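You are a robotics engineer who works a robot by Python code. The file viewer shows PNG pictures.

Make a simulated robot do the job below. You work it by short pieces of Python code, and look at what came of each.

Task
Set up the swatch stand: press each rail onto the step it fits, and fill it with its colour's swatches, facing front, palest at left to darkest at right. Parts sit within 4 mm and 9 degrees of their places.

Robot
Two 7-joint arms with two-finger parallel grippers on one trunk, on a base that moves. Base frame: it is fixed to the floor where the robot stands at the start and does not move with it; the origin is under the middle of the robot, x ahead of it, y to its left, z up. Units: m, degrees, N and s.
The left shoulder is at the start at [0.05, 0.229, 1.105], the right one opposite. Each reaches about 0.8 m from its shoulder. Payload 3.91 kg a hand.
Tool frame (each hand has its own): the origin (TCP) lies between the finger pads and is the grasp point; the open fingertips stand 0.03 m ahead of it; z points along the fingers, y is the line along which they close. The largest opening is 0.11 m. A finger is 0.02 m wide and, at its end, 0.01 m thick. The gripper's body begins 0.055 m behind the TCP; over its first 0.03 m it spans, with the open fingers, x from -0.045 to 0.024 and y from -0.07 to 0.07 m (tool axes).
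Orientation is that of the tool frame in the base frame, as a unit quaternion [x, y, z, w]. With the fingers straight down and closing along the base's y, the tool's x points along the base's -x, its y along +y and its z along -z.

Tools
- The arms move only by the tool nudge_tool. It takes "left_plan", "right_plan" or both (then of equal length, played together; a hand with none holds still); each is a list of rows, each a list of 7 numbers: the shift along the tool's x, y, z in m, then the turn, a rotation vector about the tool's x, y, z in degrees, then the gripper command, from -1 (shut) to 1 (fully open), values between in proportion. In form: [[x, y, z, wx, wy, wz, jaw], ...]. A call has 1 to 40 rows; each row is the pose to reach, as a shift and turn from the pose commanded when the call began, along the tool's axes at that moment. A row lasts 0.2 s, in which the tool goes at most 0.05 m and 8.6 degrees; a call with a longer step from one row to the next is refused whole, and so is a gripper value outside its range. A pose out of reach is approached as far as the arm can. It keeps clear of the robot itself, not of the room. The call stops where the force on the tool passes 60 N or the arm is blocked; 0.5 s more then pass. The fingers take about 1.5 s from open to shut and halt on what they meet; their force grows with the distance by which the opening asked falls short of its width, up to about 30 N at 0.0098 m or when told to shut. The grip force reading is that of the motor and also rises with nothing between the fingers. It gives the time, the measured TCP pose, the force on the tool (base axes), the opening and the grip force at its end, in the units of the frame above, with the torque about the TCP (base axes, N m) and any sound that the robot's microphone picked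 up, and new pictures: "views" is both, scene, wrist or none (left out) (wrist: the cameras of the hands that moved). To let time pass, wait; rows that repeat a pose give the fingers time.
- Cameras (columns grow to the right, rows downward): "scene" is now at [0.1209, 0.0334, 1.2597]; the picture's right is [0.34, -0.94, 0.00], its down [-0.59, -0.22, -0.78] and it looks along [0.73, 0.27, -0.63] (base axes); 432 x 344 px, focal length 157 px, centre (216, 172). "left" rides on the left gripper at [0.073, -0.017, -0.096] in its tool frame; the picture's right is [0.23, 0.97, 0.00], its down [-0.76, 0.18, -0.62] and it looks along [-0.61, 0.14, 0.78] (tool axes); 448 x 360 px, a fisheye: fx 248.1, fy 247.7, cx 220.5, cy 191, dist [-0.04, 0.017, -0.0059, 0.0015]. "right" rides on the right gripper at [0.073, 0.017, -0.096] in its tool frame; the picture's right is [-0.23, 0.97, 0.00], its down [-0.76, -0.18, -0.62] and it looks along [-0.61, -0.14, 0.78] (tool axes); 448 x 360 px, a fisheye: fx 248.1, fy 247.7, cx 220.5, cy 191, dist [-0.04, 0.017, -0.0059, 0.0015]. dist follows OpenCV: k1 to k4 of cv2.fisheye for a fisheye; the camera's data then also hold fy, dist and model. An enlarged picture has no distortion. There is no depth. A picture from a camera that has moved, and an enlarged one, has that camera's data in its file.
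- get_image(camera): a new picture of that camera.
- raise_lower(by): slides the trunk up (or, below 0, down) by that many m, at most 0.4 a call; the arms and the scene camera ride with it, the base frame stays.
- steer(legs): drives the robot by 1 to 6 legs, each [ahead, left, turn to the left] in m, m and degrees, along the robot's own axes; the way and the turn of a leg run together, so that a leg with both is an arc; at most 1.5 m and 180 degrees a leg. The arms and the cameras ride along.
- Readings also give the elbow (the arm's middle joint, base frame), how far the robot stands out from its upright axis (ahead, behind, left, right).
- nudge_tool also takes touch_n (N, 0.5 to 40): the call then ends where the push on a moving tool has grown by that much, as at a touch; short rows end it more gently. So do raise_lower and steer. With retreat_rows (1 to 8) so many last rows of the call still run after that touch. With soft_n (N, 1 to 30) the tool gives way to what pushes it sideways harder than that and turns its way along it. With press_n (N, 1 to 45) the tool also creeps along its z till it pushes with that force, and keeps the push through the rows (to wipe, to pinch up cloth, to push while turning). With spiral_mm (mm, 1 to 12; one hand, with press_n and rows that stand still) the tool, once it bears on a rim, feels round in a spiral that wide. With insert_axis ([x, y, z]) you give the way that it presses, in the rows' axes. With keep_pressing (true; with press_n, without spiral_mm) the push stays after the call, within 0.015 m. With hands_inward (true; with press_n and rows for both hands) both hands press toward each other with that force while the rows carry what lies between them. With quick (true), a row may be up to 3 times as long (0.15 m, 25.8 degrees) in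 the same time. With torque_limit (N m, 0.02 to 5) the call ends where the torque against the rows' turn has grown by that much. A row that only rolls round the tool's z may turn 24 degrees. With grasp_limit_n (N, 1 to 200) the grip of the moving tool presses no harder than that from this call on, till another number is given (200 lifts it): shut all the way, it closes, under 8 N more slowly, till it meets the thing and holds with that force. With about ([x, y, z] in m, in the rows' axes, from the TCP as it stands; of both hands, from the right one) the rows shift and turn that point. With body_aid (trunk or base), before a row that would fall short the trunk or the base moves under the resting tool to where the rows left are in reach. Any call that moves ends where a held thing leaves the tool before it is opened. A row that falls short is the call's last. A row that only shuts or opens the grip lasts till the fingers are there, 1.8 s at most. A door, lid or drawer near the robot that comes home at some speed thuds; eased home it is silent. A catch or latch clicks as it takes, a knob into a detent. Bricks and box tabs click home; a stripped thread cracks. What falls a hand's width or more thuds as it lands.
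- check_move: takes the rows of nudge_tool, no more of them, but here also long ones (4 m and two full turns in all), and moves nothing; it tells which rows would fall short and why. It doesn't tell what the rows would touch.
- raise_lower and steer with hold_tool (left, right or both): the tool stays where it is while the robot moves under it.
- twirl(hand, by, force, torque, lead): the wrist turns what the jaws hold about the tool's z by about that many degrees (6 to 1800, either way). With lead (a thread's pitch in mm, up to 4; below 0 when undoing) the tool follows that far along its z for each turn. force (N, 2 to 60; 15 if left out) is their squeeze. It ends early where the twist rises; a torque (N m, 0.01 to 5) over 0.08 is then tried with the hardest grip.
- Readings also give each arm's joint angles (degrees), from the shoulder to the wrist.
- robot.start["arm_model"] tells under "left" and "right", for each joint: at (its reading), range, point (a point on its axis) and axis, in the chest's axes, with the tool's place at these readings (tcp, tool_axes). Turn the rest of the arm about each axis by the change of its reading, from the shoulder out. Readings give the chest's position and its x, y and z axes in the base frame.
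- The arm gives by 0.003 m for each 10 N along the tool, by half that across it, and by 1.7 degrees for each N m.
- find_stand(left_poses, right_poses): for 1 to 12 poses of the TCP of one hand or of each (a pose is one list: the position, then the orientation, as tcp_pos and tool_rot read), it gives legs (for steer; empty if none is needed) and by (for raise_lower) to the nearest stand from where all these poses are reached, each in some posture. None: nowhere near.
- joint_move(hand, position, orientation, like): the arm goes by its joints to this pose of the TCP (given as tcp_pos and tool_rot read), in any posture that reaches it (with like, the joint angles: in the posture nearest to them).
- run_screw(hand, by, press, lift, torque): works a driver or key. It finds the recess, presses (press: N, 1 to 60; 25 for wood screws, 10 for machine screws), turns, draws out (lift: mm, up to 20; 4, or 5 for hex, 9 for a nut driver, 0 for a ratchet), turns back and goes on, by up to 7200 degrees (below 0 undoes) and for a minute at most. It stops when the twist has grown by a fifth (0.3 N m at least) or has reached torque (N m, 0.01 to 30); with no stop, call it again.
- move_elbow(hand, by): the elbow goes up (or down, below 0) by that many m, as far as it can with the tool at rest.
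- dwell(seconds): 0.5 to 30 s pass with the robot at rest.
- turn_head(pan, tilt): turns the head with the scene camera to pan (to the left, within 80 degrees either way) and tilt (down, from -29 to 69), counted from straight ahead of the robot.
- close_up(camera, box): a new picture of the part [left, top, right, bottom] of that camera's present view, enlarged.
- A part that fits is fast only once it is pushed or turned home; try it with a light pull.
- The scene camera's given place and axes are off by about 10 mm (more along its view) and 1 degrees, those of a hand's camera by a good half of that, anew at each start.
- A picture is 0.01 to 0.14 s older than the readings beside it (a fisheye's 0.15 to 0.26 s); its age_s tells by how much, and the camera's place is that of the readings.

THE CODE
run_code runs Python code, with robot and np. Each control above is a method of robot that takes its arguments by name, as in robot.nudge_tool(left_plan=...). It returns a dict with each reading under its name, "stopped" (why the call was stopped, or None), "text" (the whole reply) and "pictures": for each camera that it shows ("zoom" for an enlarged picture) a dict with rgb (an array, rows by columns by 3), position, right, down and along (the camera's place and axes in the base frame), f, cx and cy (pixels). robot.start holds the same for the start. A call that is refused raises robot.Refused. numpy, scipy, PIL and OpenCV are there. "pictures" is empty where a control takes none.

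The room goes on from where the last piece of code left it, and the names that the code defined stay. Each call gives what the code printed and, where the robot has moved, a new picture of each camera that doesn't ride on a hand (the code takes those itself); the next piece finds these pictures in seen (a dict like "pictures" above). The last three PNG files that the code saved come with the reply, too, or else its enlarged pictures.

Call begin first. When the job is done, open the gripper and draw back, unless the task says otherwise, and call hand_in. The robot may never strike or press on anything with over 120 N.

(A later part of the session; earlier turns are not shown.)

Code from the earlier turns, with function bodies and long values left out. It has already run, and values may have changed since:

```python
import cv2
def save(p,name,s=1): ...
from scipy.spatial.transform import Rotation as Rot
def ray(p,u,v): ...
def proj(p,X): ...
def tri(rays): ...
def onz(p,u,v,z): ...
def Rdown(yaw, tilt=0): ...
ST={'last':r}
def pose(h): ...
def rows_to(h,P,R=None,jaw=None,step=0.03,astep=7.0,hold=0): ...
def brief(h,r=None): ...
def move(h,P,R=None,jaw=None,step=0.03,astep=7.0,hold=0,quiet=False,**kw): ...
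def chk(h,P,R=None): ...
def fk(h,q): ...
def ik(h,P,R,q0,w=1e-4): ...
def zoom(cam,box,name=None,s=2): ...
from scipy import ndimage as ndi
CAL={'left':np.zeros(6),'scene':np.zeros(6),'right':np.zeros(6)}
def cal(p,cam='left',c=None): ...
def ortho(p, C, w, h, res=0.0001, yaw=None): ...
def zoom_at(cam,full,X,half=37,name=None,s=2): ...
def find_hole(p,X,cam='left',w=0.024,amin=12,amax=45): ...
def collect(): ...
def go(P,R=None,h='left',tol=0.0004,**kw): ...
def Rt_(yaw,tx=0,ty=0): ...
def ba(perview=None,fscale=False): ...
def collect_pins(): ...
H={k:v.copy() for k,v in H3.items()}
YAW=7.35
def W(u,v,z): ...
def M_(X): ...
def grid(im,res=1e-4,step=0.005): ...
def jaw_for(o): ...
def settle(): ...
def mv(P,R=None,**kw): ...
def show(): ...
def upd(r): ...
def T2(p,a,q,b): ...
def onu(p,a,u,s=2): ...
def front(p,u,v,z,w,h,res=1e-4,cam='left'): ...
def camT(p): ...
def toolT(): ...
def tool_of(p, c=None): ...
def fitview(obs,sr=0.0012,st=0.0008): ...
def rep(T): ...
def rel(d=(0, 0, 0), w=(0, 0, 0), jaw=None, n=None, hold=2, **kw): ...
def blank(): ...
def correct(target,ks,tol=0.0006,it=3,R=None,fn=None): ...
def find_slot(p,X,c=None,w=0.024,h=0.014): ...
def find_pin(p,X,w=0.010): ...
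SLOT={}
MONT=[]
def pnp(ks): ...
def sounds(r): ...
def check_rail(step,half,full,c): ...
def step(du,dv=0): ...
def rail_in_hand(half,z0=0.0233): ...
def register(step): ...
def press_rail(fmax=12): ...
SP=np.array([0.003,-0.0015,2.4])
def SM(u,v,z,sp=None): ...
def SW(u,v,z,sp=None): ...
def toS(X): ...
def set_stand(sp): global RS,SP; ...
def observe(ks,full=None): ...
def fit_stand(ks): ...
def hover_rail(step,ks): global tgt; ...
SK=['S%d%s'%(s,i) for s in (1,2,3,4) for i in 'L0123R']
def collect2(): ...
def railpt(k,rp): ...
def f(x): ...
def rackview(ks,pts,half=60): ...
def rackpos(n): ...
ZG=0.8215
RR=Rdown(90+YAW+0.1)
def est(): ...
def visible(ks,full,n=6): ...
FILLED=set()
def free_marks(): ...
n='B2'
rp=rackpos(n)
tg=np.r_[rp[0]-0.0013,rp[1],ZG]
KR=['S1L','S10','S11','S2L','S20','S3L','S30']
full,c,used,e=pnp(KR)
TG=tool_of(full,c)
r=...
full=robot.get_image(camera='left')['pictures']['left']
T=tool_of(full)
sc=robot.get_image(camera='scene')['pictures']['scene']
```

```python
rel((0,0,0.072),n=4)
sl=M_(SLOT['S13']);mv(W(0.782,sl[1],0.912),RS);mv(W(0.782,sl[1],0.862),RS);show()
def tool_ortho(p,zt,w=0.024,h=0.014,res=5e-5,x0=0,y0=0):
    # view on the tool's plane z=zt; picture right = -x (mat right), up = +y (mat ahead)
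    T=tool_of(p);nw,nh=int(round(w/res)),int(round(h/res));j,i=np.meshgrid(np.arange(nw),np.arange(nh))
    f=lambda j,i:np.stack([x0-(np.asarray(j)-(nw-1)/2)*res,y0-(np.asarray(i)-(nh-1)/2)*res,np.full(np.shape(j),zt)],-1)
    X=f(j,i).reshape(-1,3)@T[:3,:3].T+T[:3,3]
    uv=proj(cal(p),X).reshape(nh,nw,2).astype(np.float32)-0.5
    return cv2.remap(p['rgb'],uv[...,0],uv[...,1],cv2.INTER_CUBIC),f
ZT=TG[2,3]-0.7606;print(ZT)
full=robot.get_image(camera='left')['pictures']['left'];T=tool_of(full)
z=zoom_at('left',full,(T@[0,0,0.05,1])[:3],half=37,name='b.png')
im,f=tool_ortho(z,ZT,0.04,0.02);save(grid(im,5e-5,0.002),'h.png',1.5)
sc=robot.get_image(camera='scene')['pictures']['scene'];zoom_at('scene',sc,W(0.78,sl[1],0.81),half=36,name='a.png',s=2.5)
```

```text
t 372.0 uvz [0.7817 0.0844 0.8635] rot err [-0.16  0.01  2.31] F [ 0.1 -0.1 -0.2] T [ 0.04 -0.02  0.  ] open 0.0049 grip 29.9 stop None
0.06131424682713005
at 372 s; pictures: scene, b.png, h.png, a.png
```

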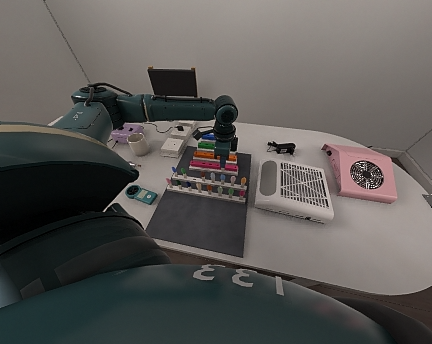

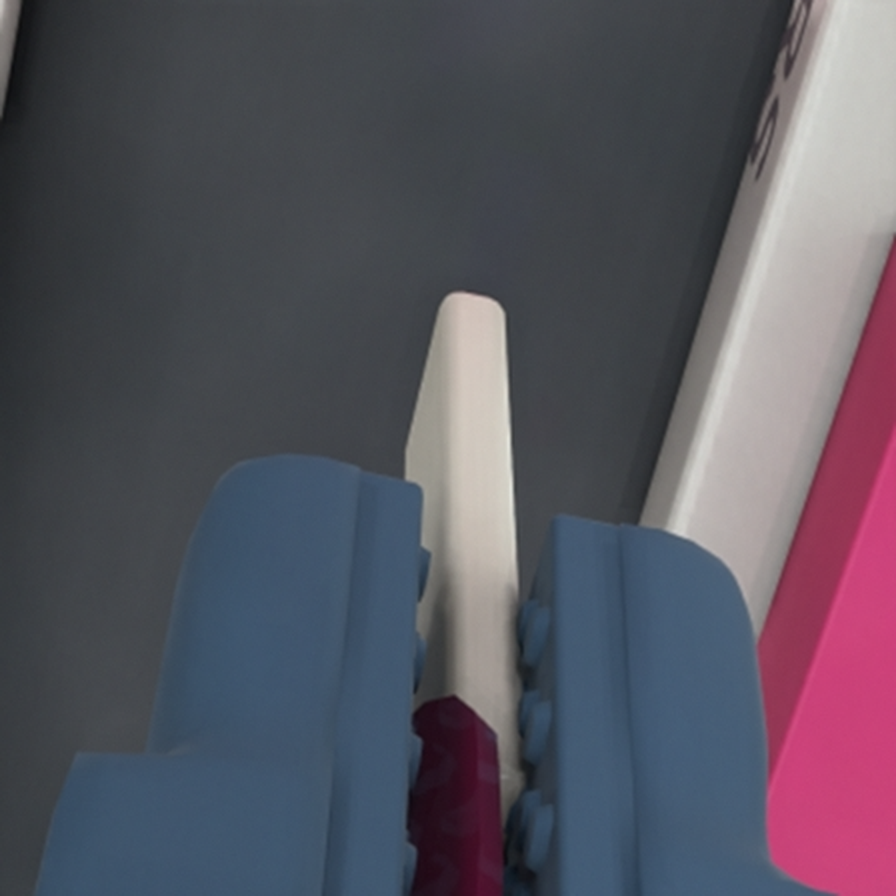

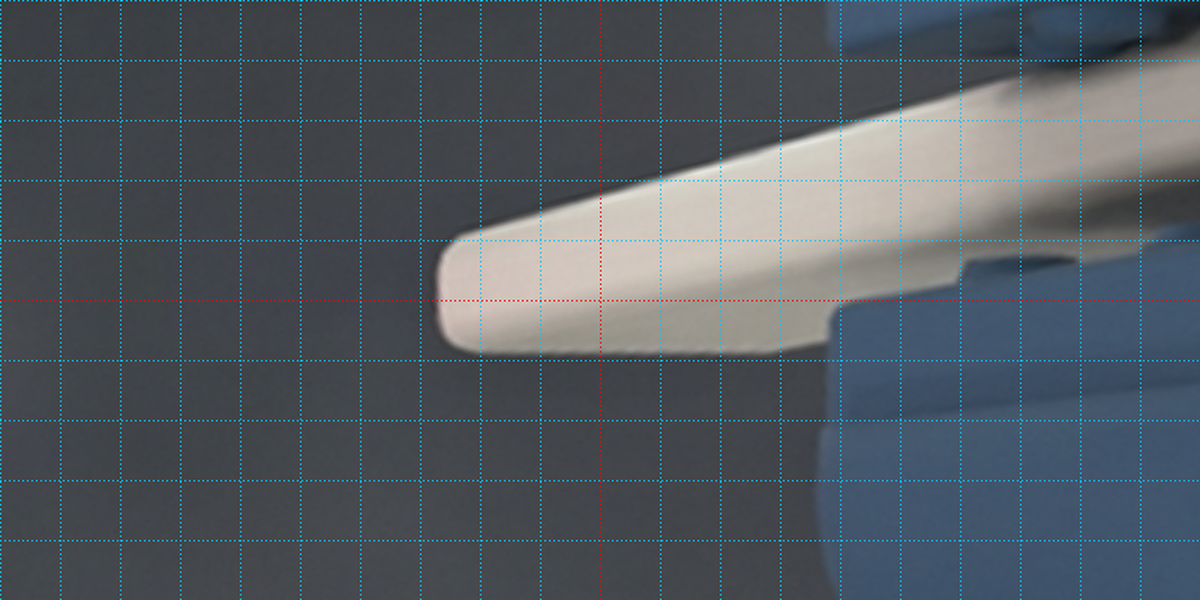

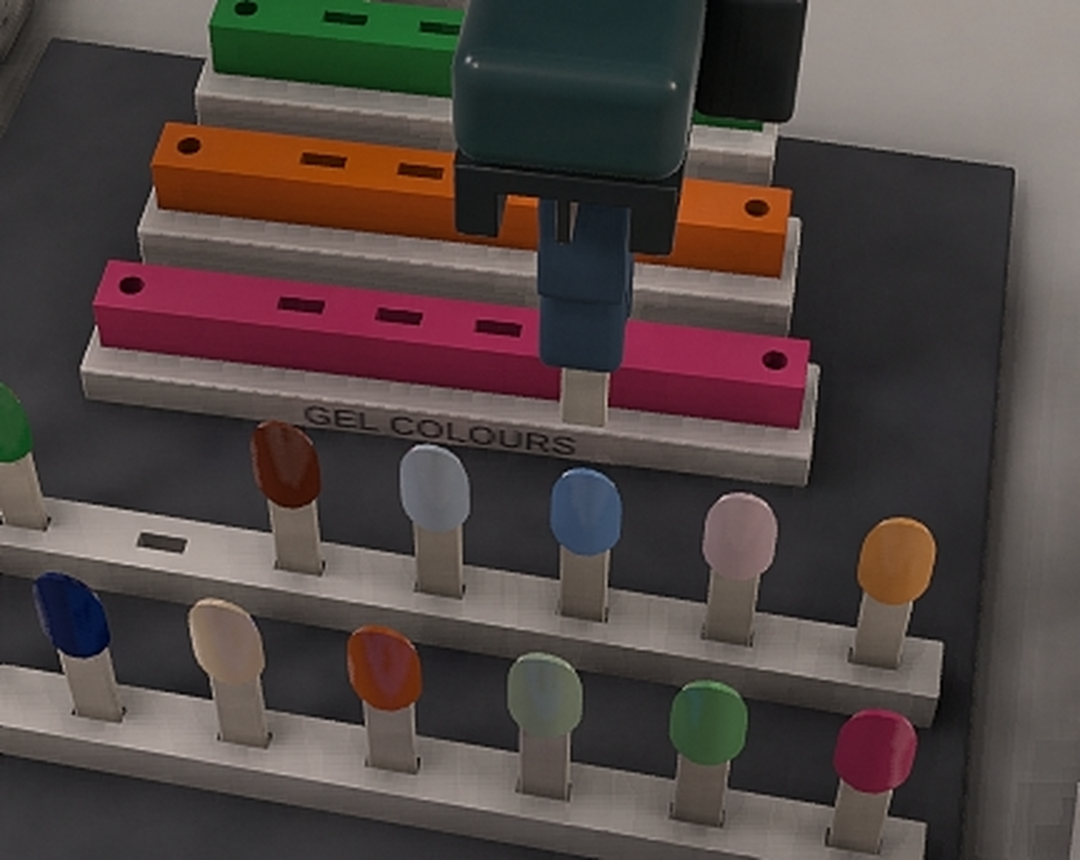

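```python
def measure_tip(zt,name=None):
    full=robot.get_image(camera='left')['pictures']['left'];T=tool_of(full)
    z=zoom_at('left',full,(T@[0,0,0.05,1])[:3],half=37)
    im,f=tool_ortho(z,zt,0.024,0.012);g=ndi.gaussian_filter(im.astype(float).min(2),1)
    bg=np.median(g[:,:40]);fg=np.median(g[100:125,170:230]);m=g>(bg+0.4*(fg-bg))
    lab,n_=ndi.label(m);m=lab==lab[112,200]
    cols=np.arange(185,300);yb=np.array([np.nonzero(m[:,j])[0].max()+0.5 for j in cols]);pf=np.polyfit(cols,yb,1)
    ib=np.polyval(pf,240);jl=np.median([np.nonzero(m[i])[0].min()-0.5 for i in range(int(ib)-50,int(ib)-30)])
    X=f(jl,ib);tip=np.array([X[0]+0.00025-0.006,X[1]+0.002,zt])
    im=im.copy();cv2.line(im,(int(jl),0),(int(jl),239),(255,0,0));cv2.line(im,(0,int(ib)),(479,int(ib)),(255,0,0))
    print('tip mm',(tip*1e3).round(2),'edge slope deg %.2f'%np.degrees(pf[0]),'bg,fg',round(bg),round(fg))
    assert fg-bg>50 and abs(tip[0])<0.003 and abs(tip[1])<0.002
    return tip,im
TIPT,im=measure_tip(ZT);save(im,'h.png',2)
def toSd(d):
    a=np.radians(SP[2]);return np.array([np.cos(a)*d[0]+np.sin(a)*d[1],-np.sin(a)*d[0]+np.cos(a)*d[1],d[2]])
def tip_err(slot,ks):
    full,c,used,e=pnp(ks);T=tool_of(full,c);X=(T@np.r_[TIPT,1])[:3]
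    d=M_(SLOT[slot]-X);w=M_(np.degrees((RS*Rot.from_matrix(T[:3,:3]).inv()).as_rotvec()))
    F=M_(ST['last'].get('left_mean force',ST['last']['left_force']))
    print('  to slot mm',(d*1e3).round(2),'deg',w.round(2),len(used),'res %.2f'%e,'F',F.round(1))
    assert len(used)>=3 and e<0.6,(used,e)
    return d,w,full,c
def marks(slot):
    s=int(slot[1]);i=int(slot[2]);ks=['S%dL'%s]+['S%d%d'%(s,j) for j in range(i)]
    if s<4: ks+=['S%dL'%(s+1),'S%d0'%(s+1),'S%d1'%(s+1)]
    if s<3: ks+=['S%d1'%(s+2),'S%d3'%(s+2)]
    if s>1: ks+=['S%dL'%(s-1)]
    if s>2: ks+=['S%dL'%(s-2),'S%dR'%(s-2)]
    return ks
def align(slot,h,tol=0.0003,it=8,ztol=0.0008):
    for k in range(it+1):
        d,w,full,c=tip_err(slot,marks(slot));d=d+[0,0,h]
        if (np.abs(d[:2]).max()<tol and abs(d[2])<ztol and np.abs(w).max()<0.7) or k==it: break
        if np.abs(w).max()<0.5: w=w*0
        r=rel(d if k<2 else d*0.8,w,hold=4,about=[float(x) for x in TIPT])
    return d,w,full,c
slot='S13';sl=M_(SLOT[slot])
mv(W(sl[0],sl[1],sl[2]+ZT+0.010),RS,step=0.015)
d,w,full,c=align(slot,0.004,tol=0.0008,it=2)
d,w,full,c=align(slot,0.0015)
zoom_at('left',full,SLOT[slot],name='a.png');save(full,'left.png',2)
```

```text
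tip mm [-0.35  0.25 61.31] edge slope deg 0.09 bg,fg 67 196
  to slot mm [ -0.41  -2.55 -10.02] deg [-0.16  0.19 -0.18] 7 res 0.09 F [-0.1 -0.1 -0.1]
  to slot mm [ 0.2   0.69 -2.99] deg [-0.22  0.17 -0.24] 7 res 0.10 F [ 0.2 -0.  -0.2]
  to slot mm [ 0.24  0.65 -3.89] deg [-0.16  0.24 -0.21] 7 res 0.08 F [-0.2  0.  -0.3]
  to slot mm [ 0.24  0.65 -3.89] deg [-0.16  0.24 -0.21] 7 res 0.08 F [-0.2  0.  -0.3]
  to slot mm [ 0.23  0.16 -1.47] deg [-0.23  0.31 -0.22] 7 res 0.11 F [ 0.6 -0.2 -0.4]
at 377 s; pictures: scene, h.png, a.png, left.png
```

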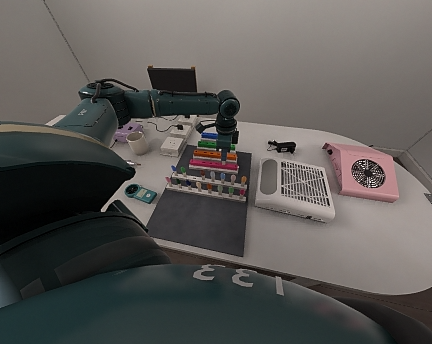

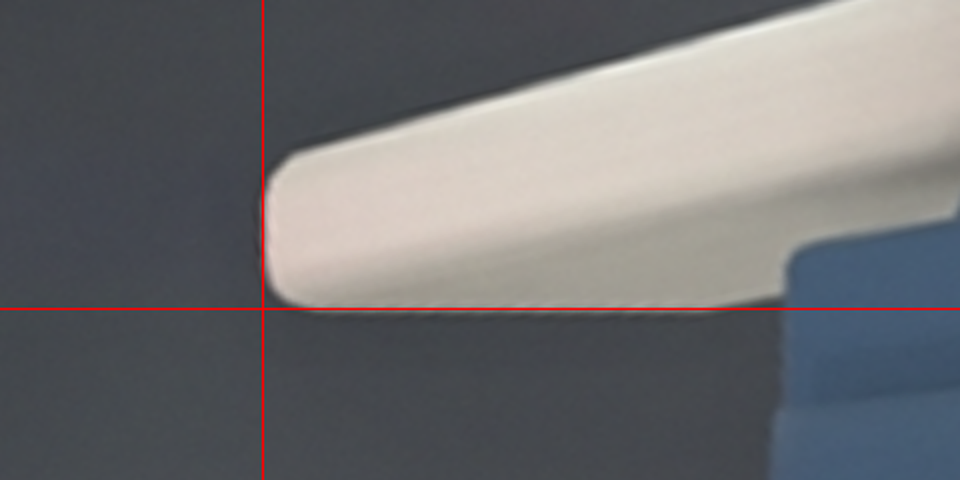

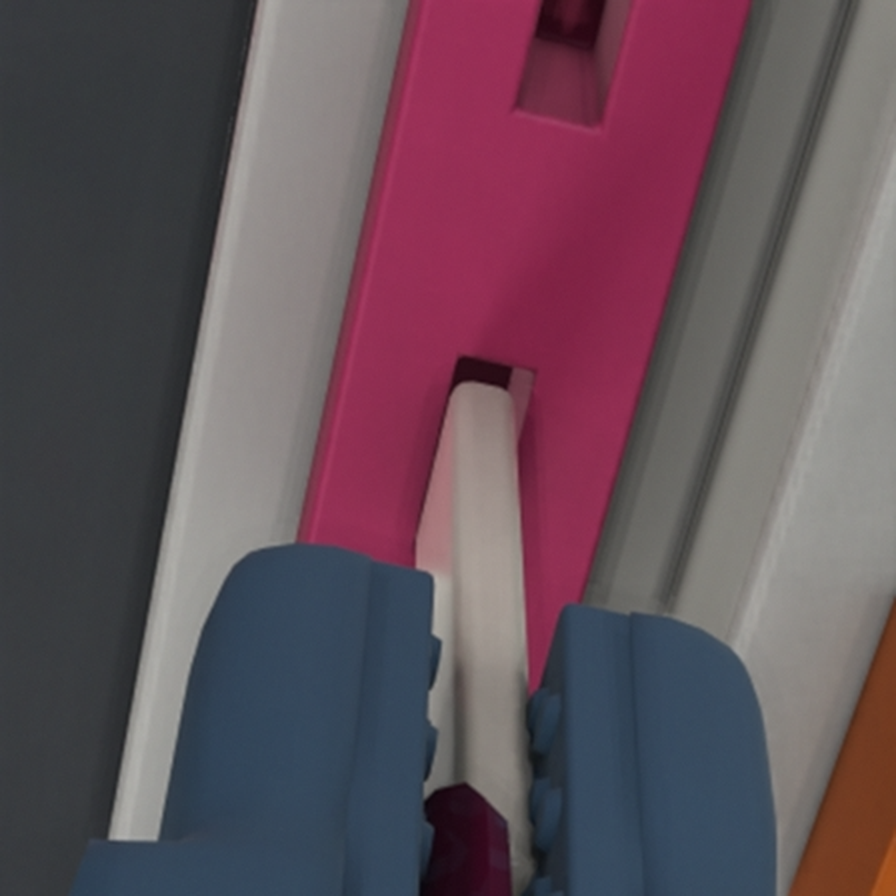

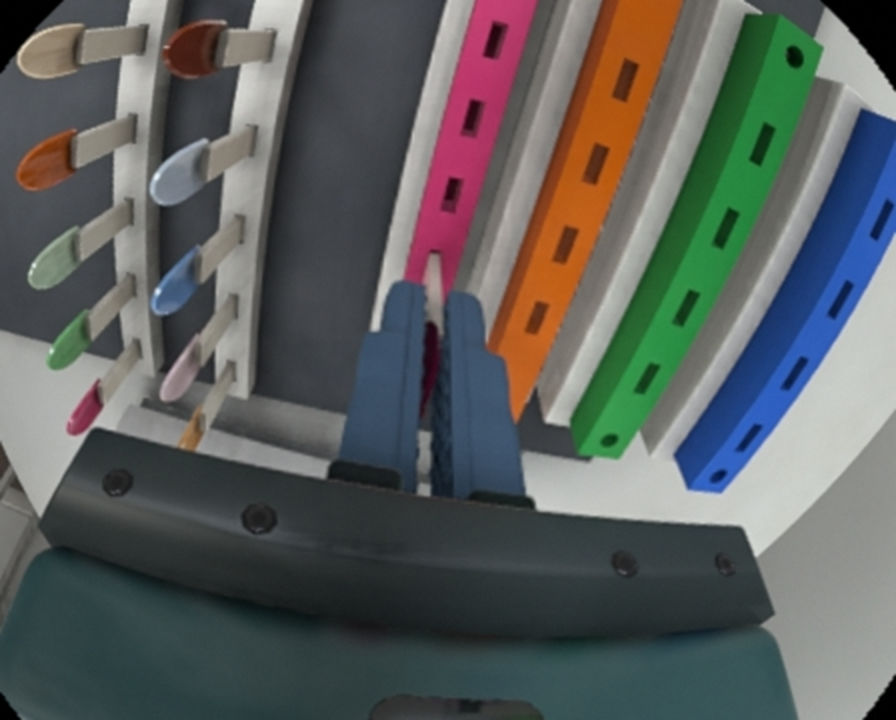

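```python
for i in range(10):
    r=rel((0,0,-0.002),n=2,hold=4);s=sounds(r)
    if s: print(s)
    d,w,full,c=tip_err(slot,marks(slot))
    F=M_(ST['last']['left_mean force'])
    if F[2]>2 or np.hypot(F[0],F[1])>2.5: break
zoom_at('left',full,SLOT[slot],name='a.png')
```

```text
to slot mm [-0.04 -0.78 -0.11] deg [-0.13  0.33 -0.19] 7 res 0.11 F [ 0.1 -0.   0.4]
  to slot mm [-0.19 -0.33  0.55] deg [-0.21  0.18 -0.24] 7 res 0.10 F [-0.1 -0.3  1.1]
  to slot mm [-0.15 -0.3   4.44] deg [-0.26  0.33 -0.28] 7 res 0.12 F [-0.  -0.   0.1]
  to slot mm [ 0.11 -0.21  6.24] deg [-0.29  0.24 -0.22] 7 res 0.07 F [-0.2 -0.  -0.2]
  to slot mm [-0.52 -0.32  8.5 ] deg [-0.24  0.15 -0.2 ] 7 res 0.08 F [-0.6  0.   0.1]
  to slot mm [-0.47  0.15 10.44] deg [-0.17  0.29 -0.17] 7 res 0.07 F [-0.2  0.2  0.1]
  to slot mm [-0.44 -0.04 11.84] deg [-0.23  0.26 -0.2 ] 7 res 0.10 F [-0.2 -0.   0. ]
  to slot mm [ 0.11 -0.22 13.51] deg [-0.15  0.3  -0.18] 7 res 0.09 F [ 0.5 -0.6  1.5]
  to slot mm [ 0.11 -0.29 13.53] deg [-0.2   0.31 -0.23] 7 res 0.08 F [-0.1 -0.2  4.4]
at 389 s; pictures: scene, a.png
```

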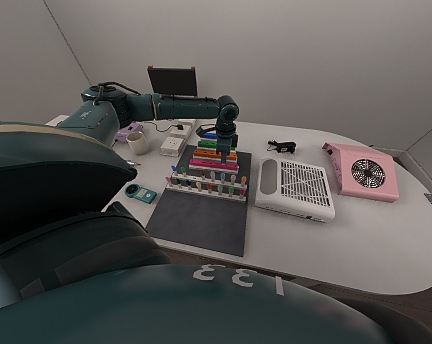

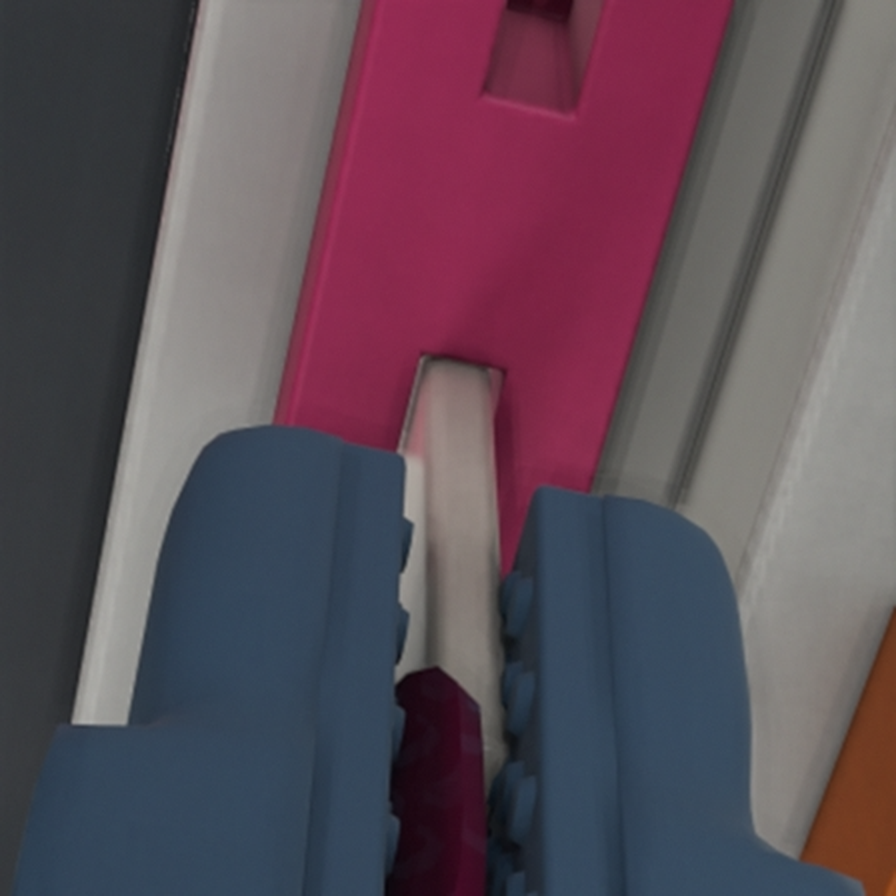

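```python
r=rel((0,0,-0.002),n=2,hold=4);print(sounds(r));d,w,full,c=tip_err(slot,marks(slot))
r=rel((0,0,0.0045),n=2,hold=4);print(sounds(r));d,w,full,c=tip_err(slot,marks(slot))
r=rel(jaw=jaw_for(0.018),hold=4);show();print(sounds(r))
rel((0,0,0.06),n=5);settle();show();FILLED.add(slot)
full=robot.get_image(camera='left')['pictures']['left'];zoom_at('left',full,SLOT[slot]+[0,0,0.03],name='a.png')
sc=robot.get_image(camera='scene')['pictures']['scene'];zoom_at('scene',sc,W(0.80,0.12,0.81),half=36,name='b.png',s=2.5)
```

```text
[]
  to slot mm [-0.29 -0.28 13.46] deg [-0.18  0.1  -0.2 ] 7 res 0.10 F [-1.9 -0.   8.1]
[]
  to slot mm [-0.27 -0.31 13.34] deg [-0.18  0.17 -0.19] 7 res 0.11 F [ 0.3 -0.7  0.9]
t 392.9 uvz [0.8197 0.0876 0.84  ] rot err [ 0.23 -0.26  2.63] F [-0.2  0.   0. ] T [0.02 0.01 0.04] open 0.0179 grip 0.2 stop None
[]
t 395.2 uvz [0.8192 0.0868 0.9002] rot err [ 0.23 -0.26  2.63] F [0.1 0.3 0.3] T [ 0.04 -0.02 -0.01] open 0.0179 grip 0.1 stop None
at 395 s; pictures: scene, a.png, b.png
```

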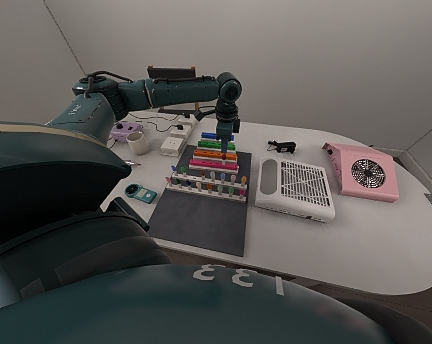

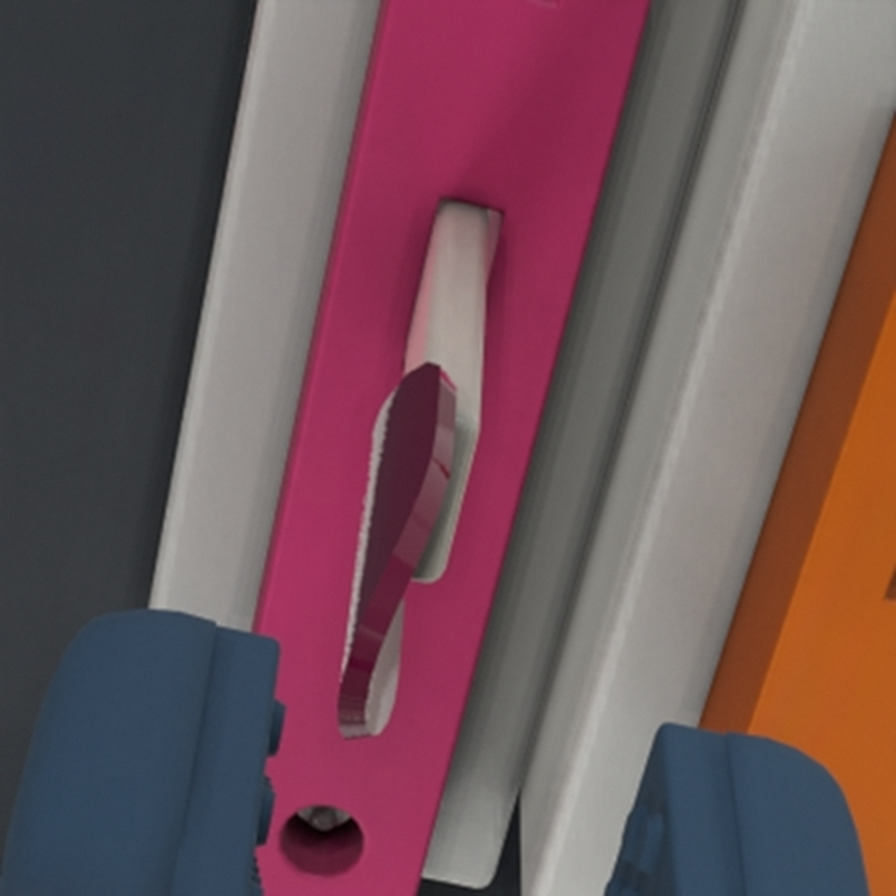

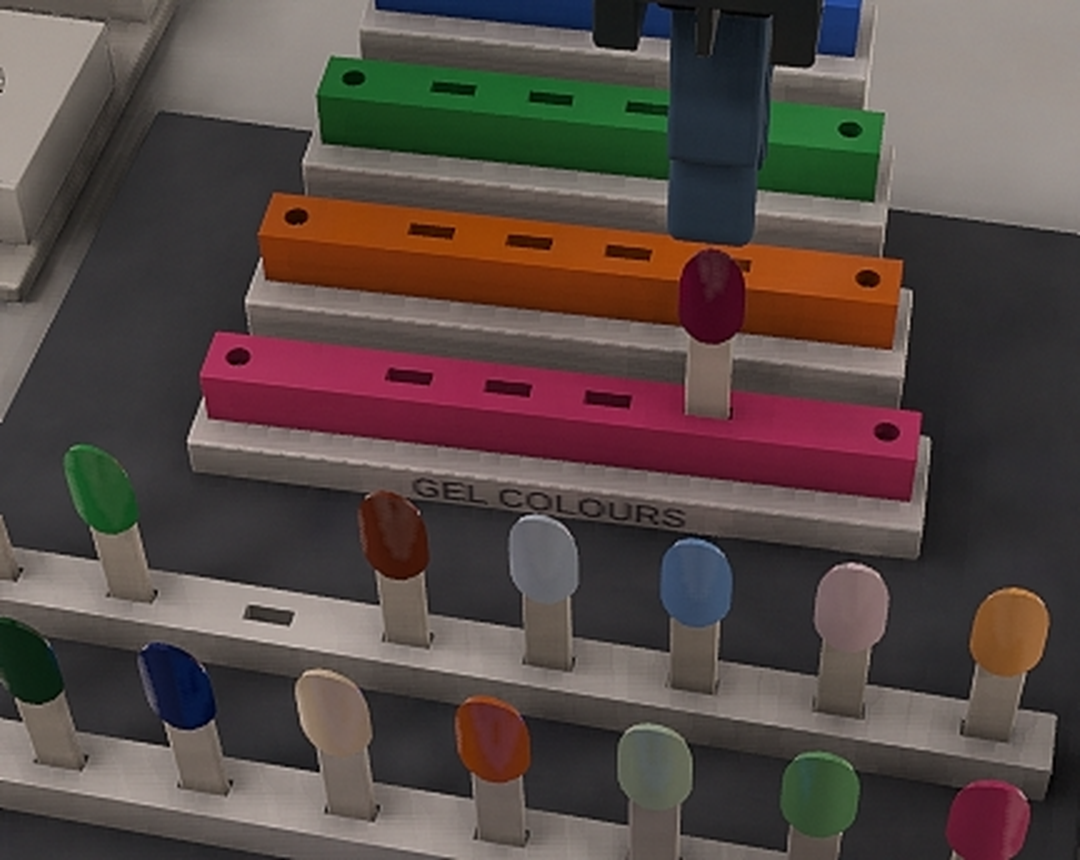

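```python
def good(k,res):
    if res is None: return False
    if k in SLOT: return 12.6<res[1][1]<13.45 and 4.5<res[1][0]<5.6
    return 36<res[1]<44
def pnp(ks,nmax=7):
    full=robot.get_image(camera='left')['pictures']['left'];obs=[];used=[];MONT.clear()
    for k in visible(ks,full):
        X=SLOT[k] if k in SLOT else H[k];z=zoom_at('left',full,X)
        res,im=(find_slot if k in SLOT else find_hole)(z,X)
        MONT.append(cv2.resize(im,(int(im.shape[1]*100/im.shape[0]),100)))
        if good(k,res): obs.append((z,res[0],X));used.append(k)
        if len(obs)>=nmax: break
    if not obs: return full,CAL['left'].copy(),used,0.0
    c,e=fitview(obs);return full,c,used,e
def rack_marks():
    return [k for k in ['S1L','S1R','S2L','S2R','S3L','S3R','S10','S12','S21','S23','S4L','S4R','S30','S32','S41','S43'] if k not in FILLED]
def safe_z():
    top=max([0.8365]+[SLOT[k][2]+0.063 for k in FILLED]);return max(top,0.858)
def force(): return M_(ST['last'].get('left_mean force',ST['last']['left_force']))
def pick(n):
    global ZT,TIPT,TG
    rp=rackpos(n);tg=np.r_[rp[0]-0.0001,rp[1],ZG];zs=safe_z()+0.029+0.012
    p=M_(pose('left')[0])
    if p[2]<zs-0.003: rel((0,0,zs-p[2]))
    mv(W(tg[0],tg[1],max(zs,p[2])),RR,jaw=jaw_for(0.02));mv(W(tg[0],tg[1],0.876),RR)
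    assert abs(ST['last']['left_opening']-0.02)<0.003
    full,c=correct((tg[0],tg[1],0.874),rack_marks(),R=RR,tol=0.0015,it=1)
    r=rel((0,0,ZG-0.874),n=6,touch_n=3);assert not r['stopped'],r['stopped']
    settle();full,c=correct(tg,rack_marks(),R=RR,tol=0.0006,it=3)
    r=rel(jaw=-1,hold=4);show();assert 0.0035<ST['last']['left_opening']<0.007
    full,c,used,e=pnp(rack_marks());TG=tool_of(full,c);ZT=TG[2,3]-0.7606;print(' gripped at',rep(TG),'reading',rep(tool_of(full))[:3])
    for i in range(6):
        r=rel((0,0,0.003),n=2,hold=3);F=force();print('   lift F',F.round(1),end='')
        assert np.linalg.norm(F)<6 and not r['stopped'],F
        if np.hypot(F[0],F[1])>1.8: rel((0.0004*np.sign(F[0])*(abs(F[0])>1.2),0.0004*np.sign(F[1])*(abs(F[1])>1.2),0),hold=1)
    print()
    r=rel((0,0,0.073),n=4);mv(W(0.768,0.125,0.914),RS)
    TIPT,im=measure_tip(ZT);return im
def hover(slot):
    sl=M_(SLOT[slot]);s=int(slot[1])
    zs=max([0.853]+[SLOT[k][2]+0.063 for k in FILLED]+[sl[2]])+ZT+0.012
    p=M_(pose('left')[0])
    if p[2]<zs-0.002: mv(W(p[0],p[1],zs),RS)
    mv(W(sl[0],sl[1],zs),RS)
    d,w,full,c=tip_err(slot,marks(slot));rel((d[0],d[1],0),w if np.abs(w).max()>0.5 else (0,0,0),hold=2)
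    r=rel((0,0,d[2]+0.007),n=max(2,int(abs(d[2])/0.012)),hold=4,touch_n=3);assert not r['stopped'],r['stopped']
    d,w,full,c=align(slot,0.004,tol=0.0008,it=1)
    d,w,full,c=align(slot,0.0012,tol=0.00035)
    return d,w,full,c
def insert(slot):
    dz=-0.002;lat=np.zeros(2)
    for i in range(22):
        r=rel((lat[0],lat[1],dz),n=2,hold=4);s=sounds(r)
        if s: print(s)
        assert not r['stopped'],r['stopped']
        d,w,full,c=tip_err(slot,marks(slot));F=force();lat=np.zeros(2)
        if d[2]>0.0122 and F[2]>1.5: break
        assert F[2]<5 and np.hypot(F[0],F[1])<3.2 and d[2]<0.0165,'unexpected'
        if d[2]<0.002:
            lat=np.where(np.abs(d[:2])>0.00035,d[:2],0);dz=0 if F[2]>1.5 else -0.0015
        else:
            lat=np.where(np.abs(F[:2])>1.0,0.0005*np.sign(F[:2]),0);dz=-0.003 if d[2]<0.009 else -0.002
    else: raise RuntimeError('not in')
    print(' depth mm %.1f'%(d[2]*1e3))
    rel((0,0,0.0005*F[2]),n=1,hold=3)
    r=rel(jaw=jaw_for(0.018),hold=4);show();FILLED.add(slot)
    r=rel((0,0,0.06),n=5);print(sounds(r));settle()
def look(name='b.png'):
    sc=robot.get_image(camera='scene')['pictures']['scene'];return zoom_at('scene',sc,W(0.80,0.13,0.82),half=42,name=name,s=2.5)
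im=pick('F7');save(im,'h.png');save(robot.get_image(camera='left')['pictures']['left'],'left.png',2);look()
```

```text
err mm [ 2.08  0.27 -2.64] deg [-0.04 -0.24 -0.17] ['S1R', 'S2R', 'S12'] 0.1
 err mm [-0.37  0.08 -0.71] deg [-0.09  0.22  0.36] ['S1R', 'S2R', 'S12'] 0.08
 err mm [-1.59  1.54 -0.35] deg [-0.17  0.27  0.3 ] ['S1R'] 0.01
 err mm [-1.17 -0.6   0.22] deg [ 0.39 -0.17 -0.07] ['S1R'] 0.01
 err mm [ 0.71 -0.05 -0.02] deg [-0.05  0.32 -0.08] ['S1R'] 0.0
 err mm [-0.25  0.15  0.45] deg [-0.02 -0.22 -0.13] ['S1R'] 0.01
t 410.5 uvz [0.6852 0.0006 0.8217] rot err [0.   0.   0.19] F [-0.  -0.1  0.1] T [ 0.03 -0.01  0.  ] open 0.0051 grip 29.4 stop None
 gripped at [686.04   0.01 821.07   0.01   0.22   0.23] reading [686.33   0.39 821.26]
   lift F [0.4 0.1 0.4]   lift F [-0.7 -0.6  0.1]   lift F [-0.1  0.1 -0.2]   lift F [-0.   0.   0.2]   lift F [ 0.4 -0.2 -0.2]   lift F [-0.2 -0.3  0.1]
tip mm [-0.05  0.19 60.47] edge slope deg 0.20 bg,fg 51 150
at 421 s; pictures: scene, h.png, left.png, b.png
```

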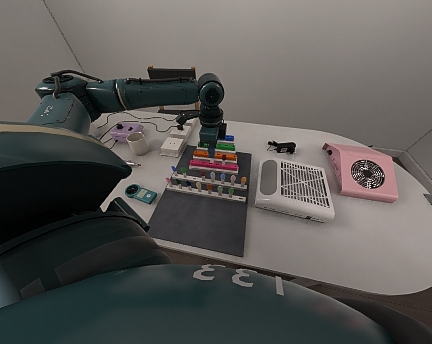

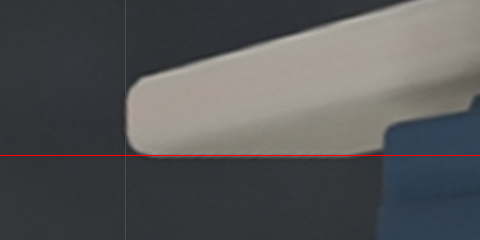

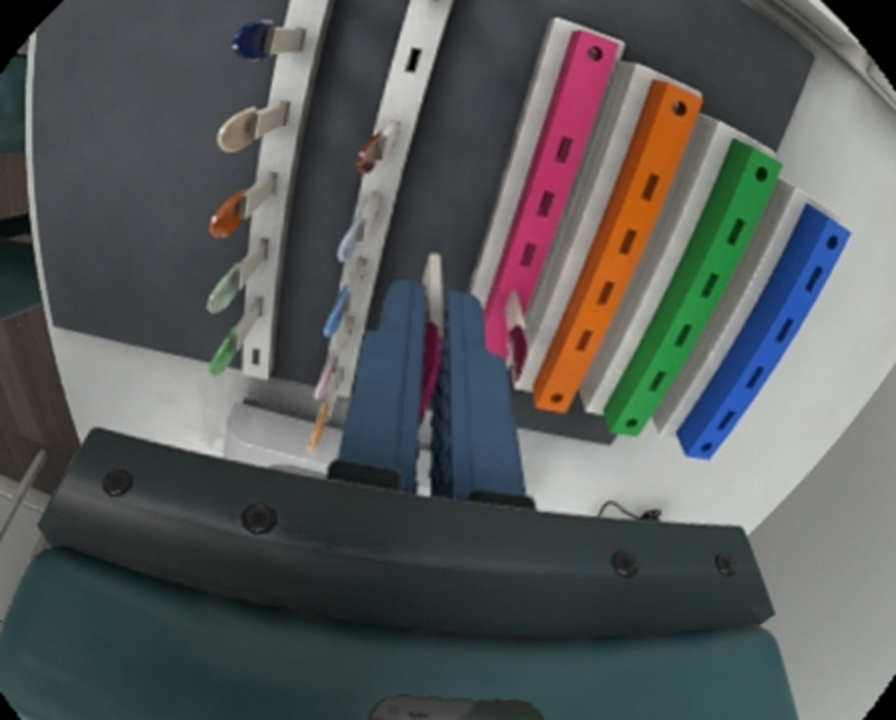

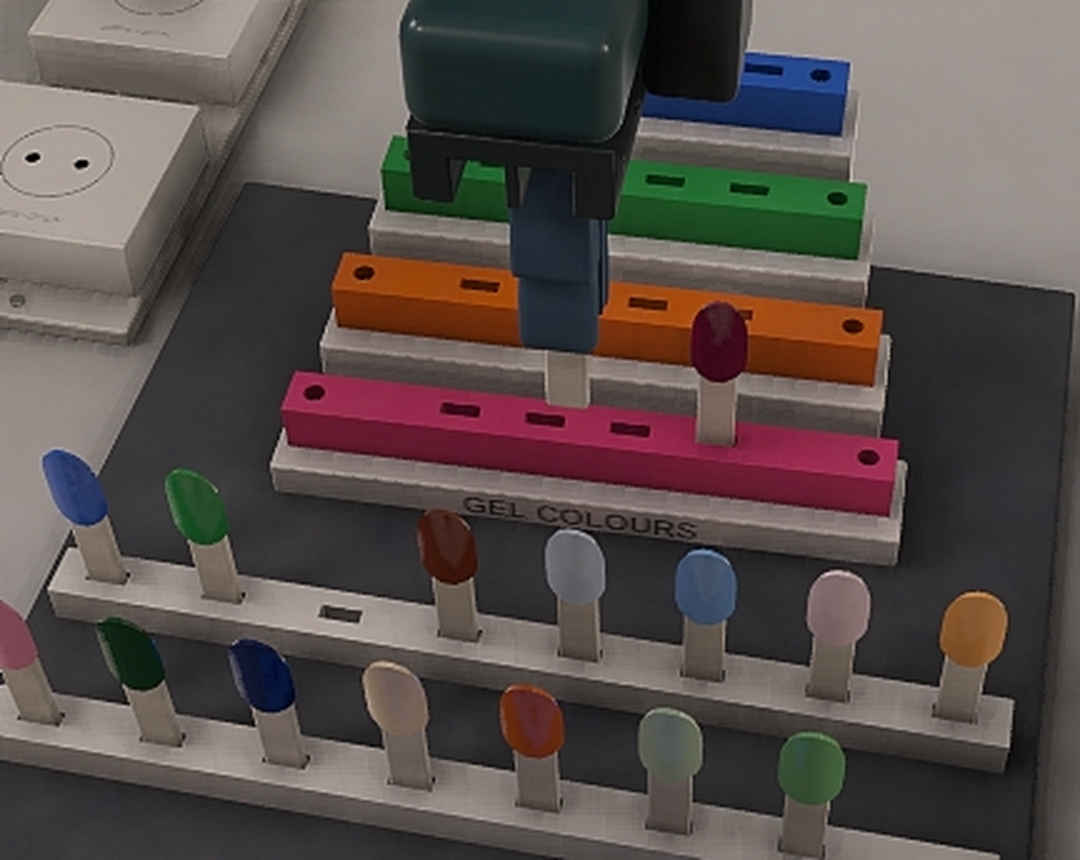

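```python
d,w,full,c=hover('S12');zoom_at('left',full,SLOT['S12'],name='a.png')
insert('S12');look()
```

```text
to slot mm [ -0.73  -0.74 -74.47] deg [-0.06  0.21 -0.25] 7 res 0.04 F [-0.3  0.1  0.1]
  to slot mm [ 0.77  1.35 -6.  ] deg [-0.08  0.15 -0.21] 7 res 0.07 F [ 0.   0.2 -0.2]
  to slot mm [-0.19  0.1  -3.84] deg [-0.09  0.21 -0.29] 7 res 0.06 F [-0.4  0.1 -0.2]
  to slot mm [-0.19  0.1  -3.84] deg [-0.09  0.21 -0.29] 7 res 0.06 F [-0.4  0.1 -0.2]
  to slot mm [ 0.12 -0.87 -0.8 ] deg [-0.06  0.19 -0.24] 7 res 0.08 F [ 0.1 -0.1 -0.2]
  to slot mm [-0.1   0.3  -1.98] deg [-0.01  0.18 -0.24] 7 res 0.07 F [-0.1 -0.1 -0.2]
  to slot mm [-0.08  0.23 -0.42] deg [-0.01  0.24 -0.23] 7 res 0.09 F [-0.2 -0.   0.2]
  to slot mm [-0.05  0.32  1.93] deg [-0.13  0.13 -0.27] 7 res 0.09 F [ 0.3 -0.1 -0.2]
  to slot mm [-0.3   0.54  3.91] deg [-0.2   0.17 -0.25] 7 res 0.07 F [-0.4  1.6  0.1]
  to slot mm [-0.3   0.54  6.29] deg [-0.15  0.26 -0.29] 7 res 0.07 F [-0.1  0.5  0.2]
  to slot mm [0.22 0.59 8.94] deg [-0.13  0.31 -0.28] 7 res 0.06 F [1.6 0.8 0.5]
  to slot mm [-0.09 -0.22 12.18] deg [ 0.08  0.1  -0.22] 7 res 0.07 F [-0.3 -1.  -0.3]
  to slot mm [-0.29 -0.24 13.47] deg [-0.07  0.18 -0.27] 7 res 0.06 F [ 0.2 -0.3  0.3]
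  to slot mm [-0.33 -0.2  13.54] deg [-0.09  0.21 -0.27] 7 res 0.07 F [-0.4  0.6  4.2]
 depth mm 13.5
t 444.4 uvz [0.8181 0.1148 0.8389] rot err [ 0.08 -0.09  2.63] F [0.  0.1 0.5] T [0.   0.02 0.03] open 0.0182 grip 0.1 stop None
[]
at 447 s; pictures: scene, a.png, b.png
```

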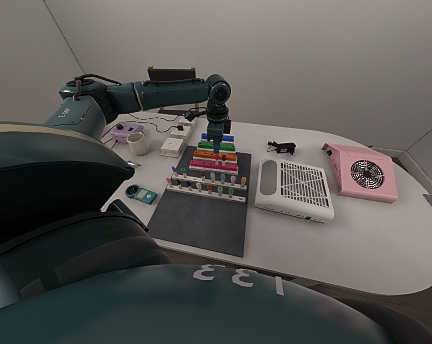

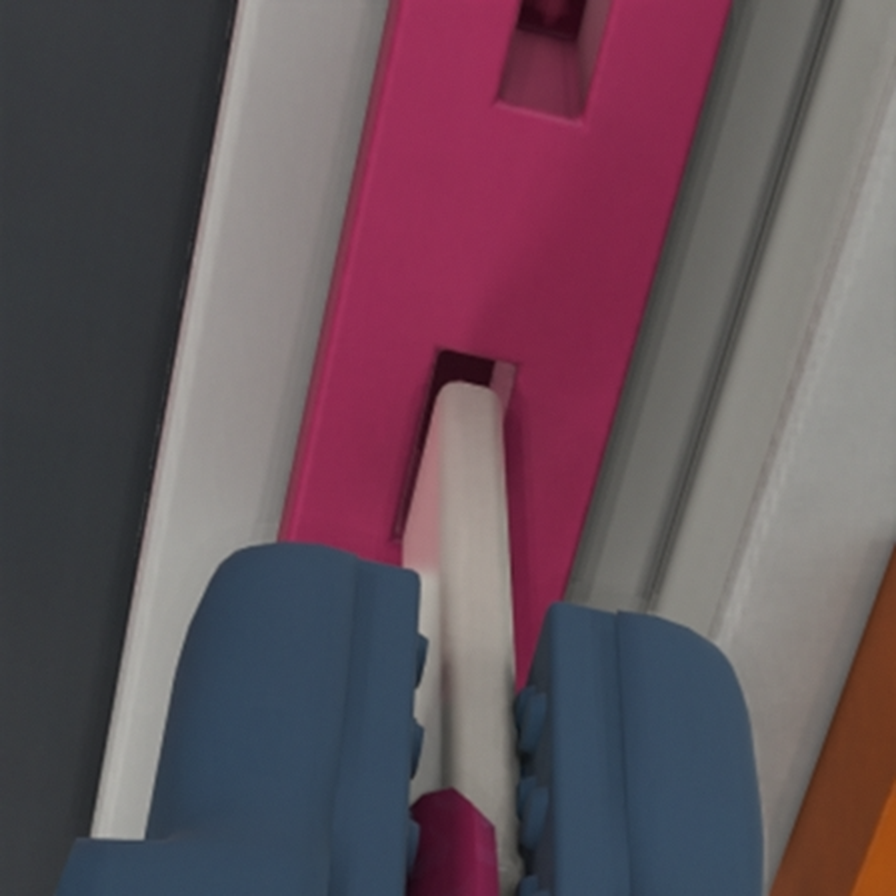

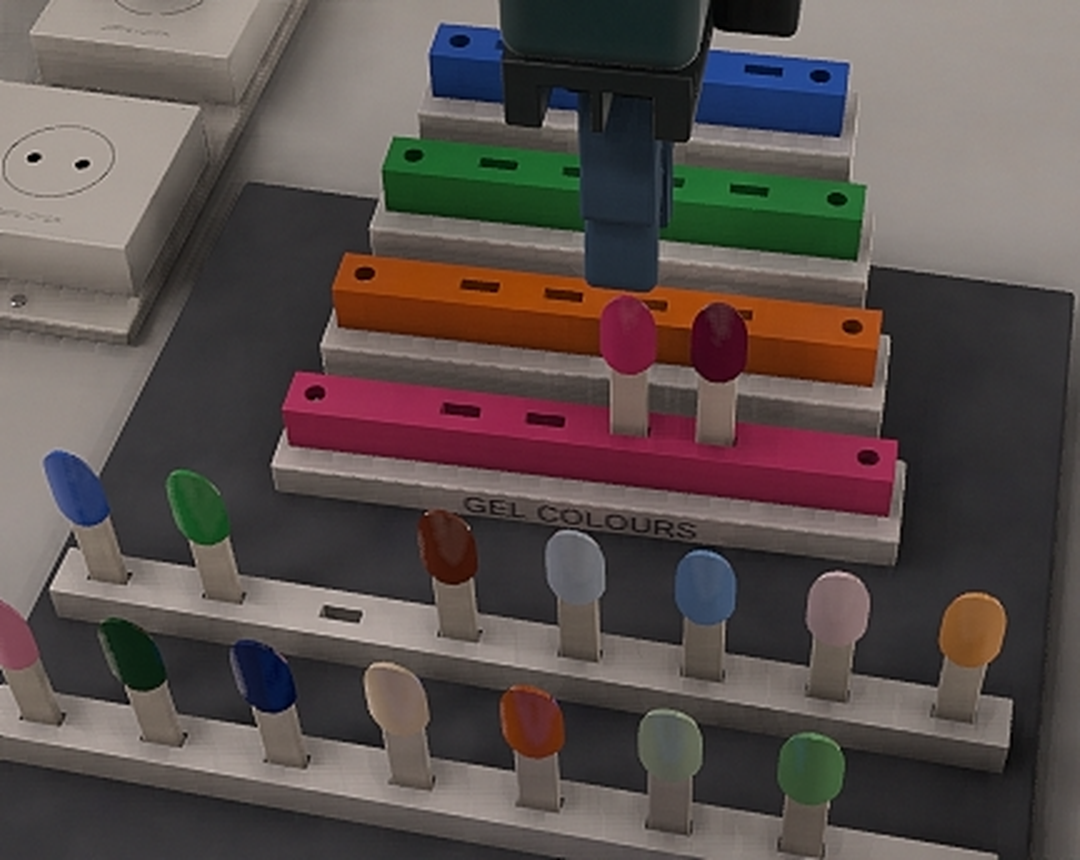

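```python
im=pick('F0');save(im,'h.png')
d,w,full,c=hover('S11');zoom_at('left',full,SLOT['S11'],name='a.png',s=1)
insert('S11');look()
```

```text
err mm [ 0.58 -0.45 -1.49] deg [-0.13  0.01  0.18] ['S1L', 'S2L', 'S3L', 'S10'] 0.06
 err mm [ 3.28 -2.23 -2.31] deg [-0.17  0.05  0.17] ['S1L'] 0.01
 err mm [-0.16  0.11  0.55] deg [-0.18  0.05  0.22] ['S1L'] 0.01
t 457.5 uvz [0.6859 0.2658 0.8206] rot err [ 0.17  0.15 -0.06] F [-1.1  0.2  0.1] T [-0.    0.06 -0.02] open 0.0052 grip 30.1 stop None
 gripped at [685.7  265.38 820.49   0.19   0.17  -0.07] reading [687.1  265.53 821.68]
   lift F [-2.5 -0.1 -1.4]   lift F [-2.9  0.9 -1.8]   lift F [-0.7  0.4 -0.8]   lift F [0.2 0.4 0.2]   lift F [0. 0. 0.]   lift F [-0.2 -0.1  0.1]
tip mm [ 0.55  0.1  59.89] edge slope deg 0.00 bg,fg 52 150
  to slot mm [ -1.27  -0.13 -71.45] deg [ 0.07 -0.23  0.03] 7 res 0.06 F [-0.1  0.2 -0.2]
  to slot mm [-1.16  0.42 -6.98] deg [ 0.1  -0.18  0.04] 6 res 0.08 F [-0.1  0.  -0.3]
  to slot mm [-0.07  0.64 -4.02] deg [ 0.16 -0.19  0.05] 6 res 0.07 F [ 0.1 -0.2 -0. ]
  to slot mm [-0.07  0.64 -4.02] deg [ 0.16 -0.19  0.05] 6 res 0.06 F [ 0.1 -0.2 -0. ]
  to slot mm [ 0.25 -0.5  -0.93] deg [ 0.14 -0.29  0.12] 6 res 0.07 F [ 0.1  0.3 -0.3]
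  to slot mm [ 0.2  -0.36 -1.1 ] deg [ 0.13 -0.28  0.13] 6 res 0.10 F [-0.   0.1  0.1]
  to slot mm [-0.1   0.68 -2.  ] deg [ 0.06 -0.19  0.07] 6 res 0.06 F [-0.1  0.2  0. ]
  to slot mm [ 0.13 -0.3  -0.98] deg [ 0.17 -0.17  0.04] 6 res 0.06 F [ 0.2  0.1 -0.1]
  to slot mm [ 0.1  -0.33  0.35] deg [ 0.15 -0.24  0.08] 6 res 0.06 F [-0.3 -0.1 -0.2]
  to slot mm [ 0.02 -0.16  2.82] deg [ 0.13 -0.16  0.08] 6 res 0.08 F [-0.  -0.2 -0.2]
  to slot mm [-0.34 -0.15  4.92] deg [ 0.2  -0.41  0.06] 6 res 0.11 F [-1.4 -0.2  0.3]
  to slot mm [-0.33 -0.12  7.91] deg [ 0.43 -0.13  0.07] 6 res 0.06 F [-0.5 -2.6  0.8]
  to slot mm [ 0.37 -0.14 11.19] deg [-0.05 -0.    0.05] 6 res 0.10 F [ 1.  -0.8  0.8]
  to slot mm [ 0.37 -0.09 13.75] deg [-0.12 -0.15  0.02] 6 res 0.09 F [ 0.6 -0.2  0.2]
  to slot mm [ 0.2   0.05 13.86] deg [-0.11 -0.08  0.03] 6 res 0.05 F [0.7 0.1 2.1]
 depth mm 13.9
t 493.3 uvz [0.8175 0.1429 0.8395] rot err [0.33 0.14 2.47] F [0.2 0.  0.1] T [-0.02 -0.01 -0.01] open 0.0177 grip 0.2 stop None
[]
at 496 s; pictures: scene, h.png, a.png, b.png
```

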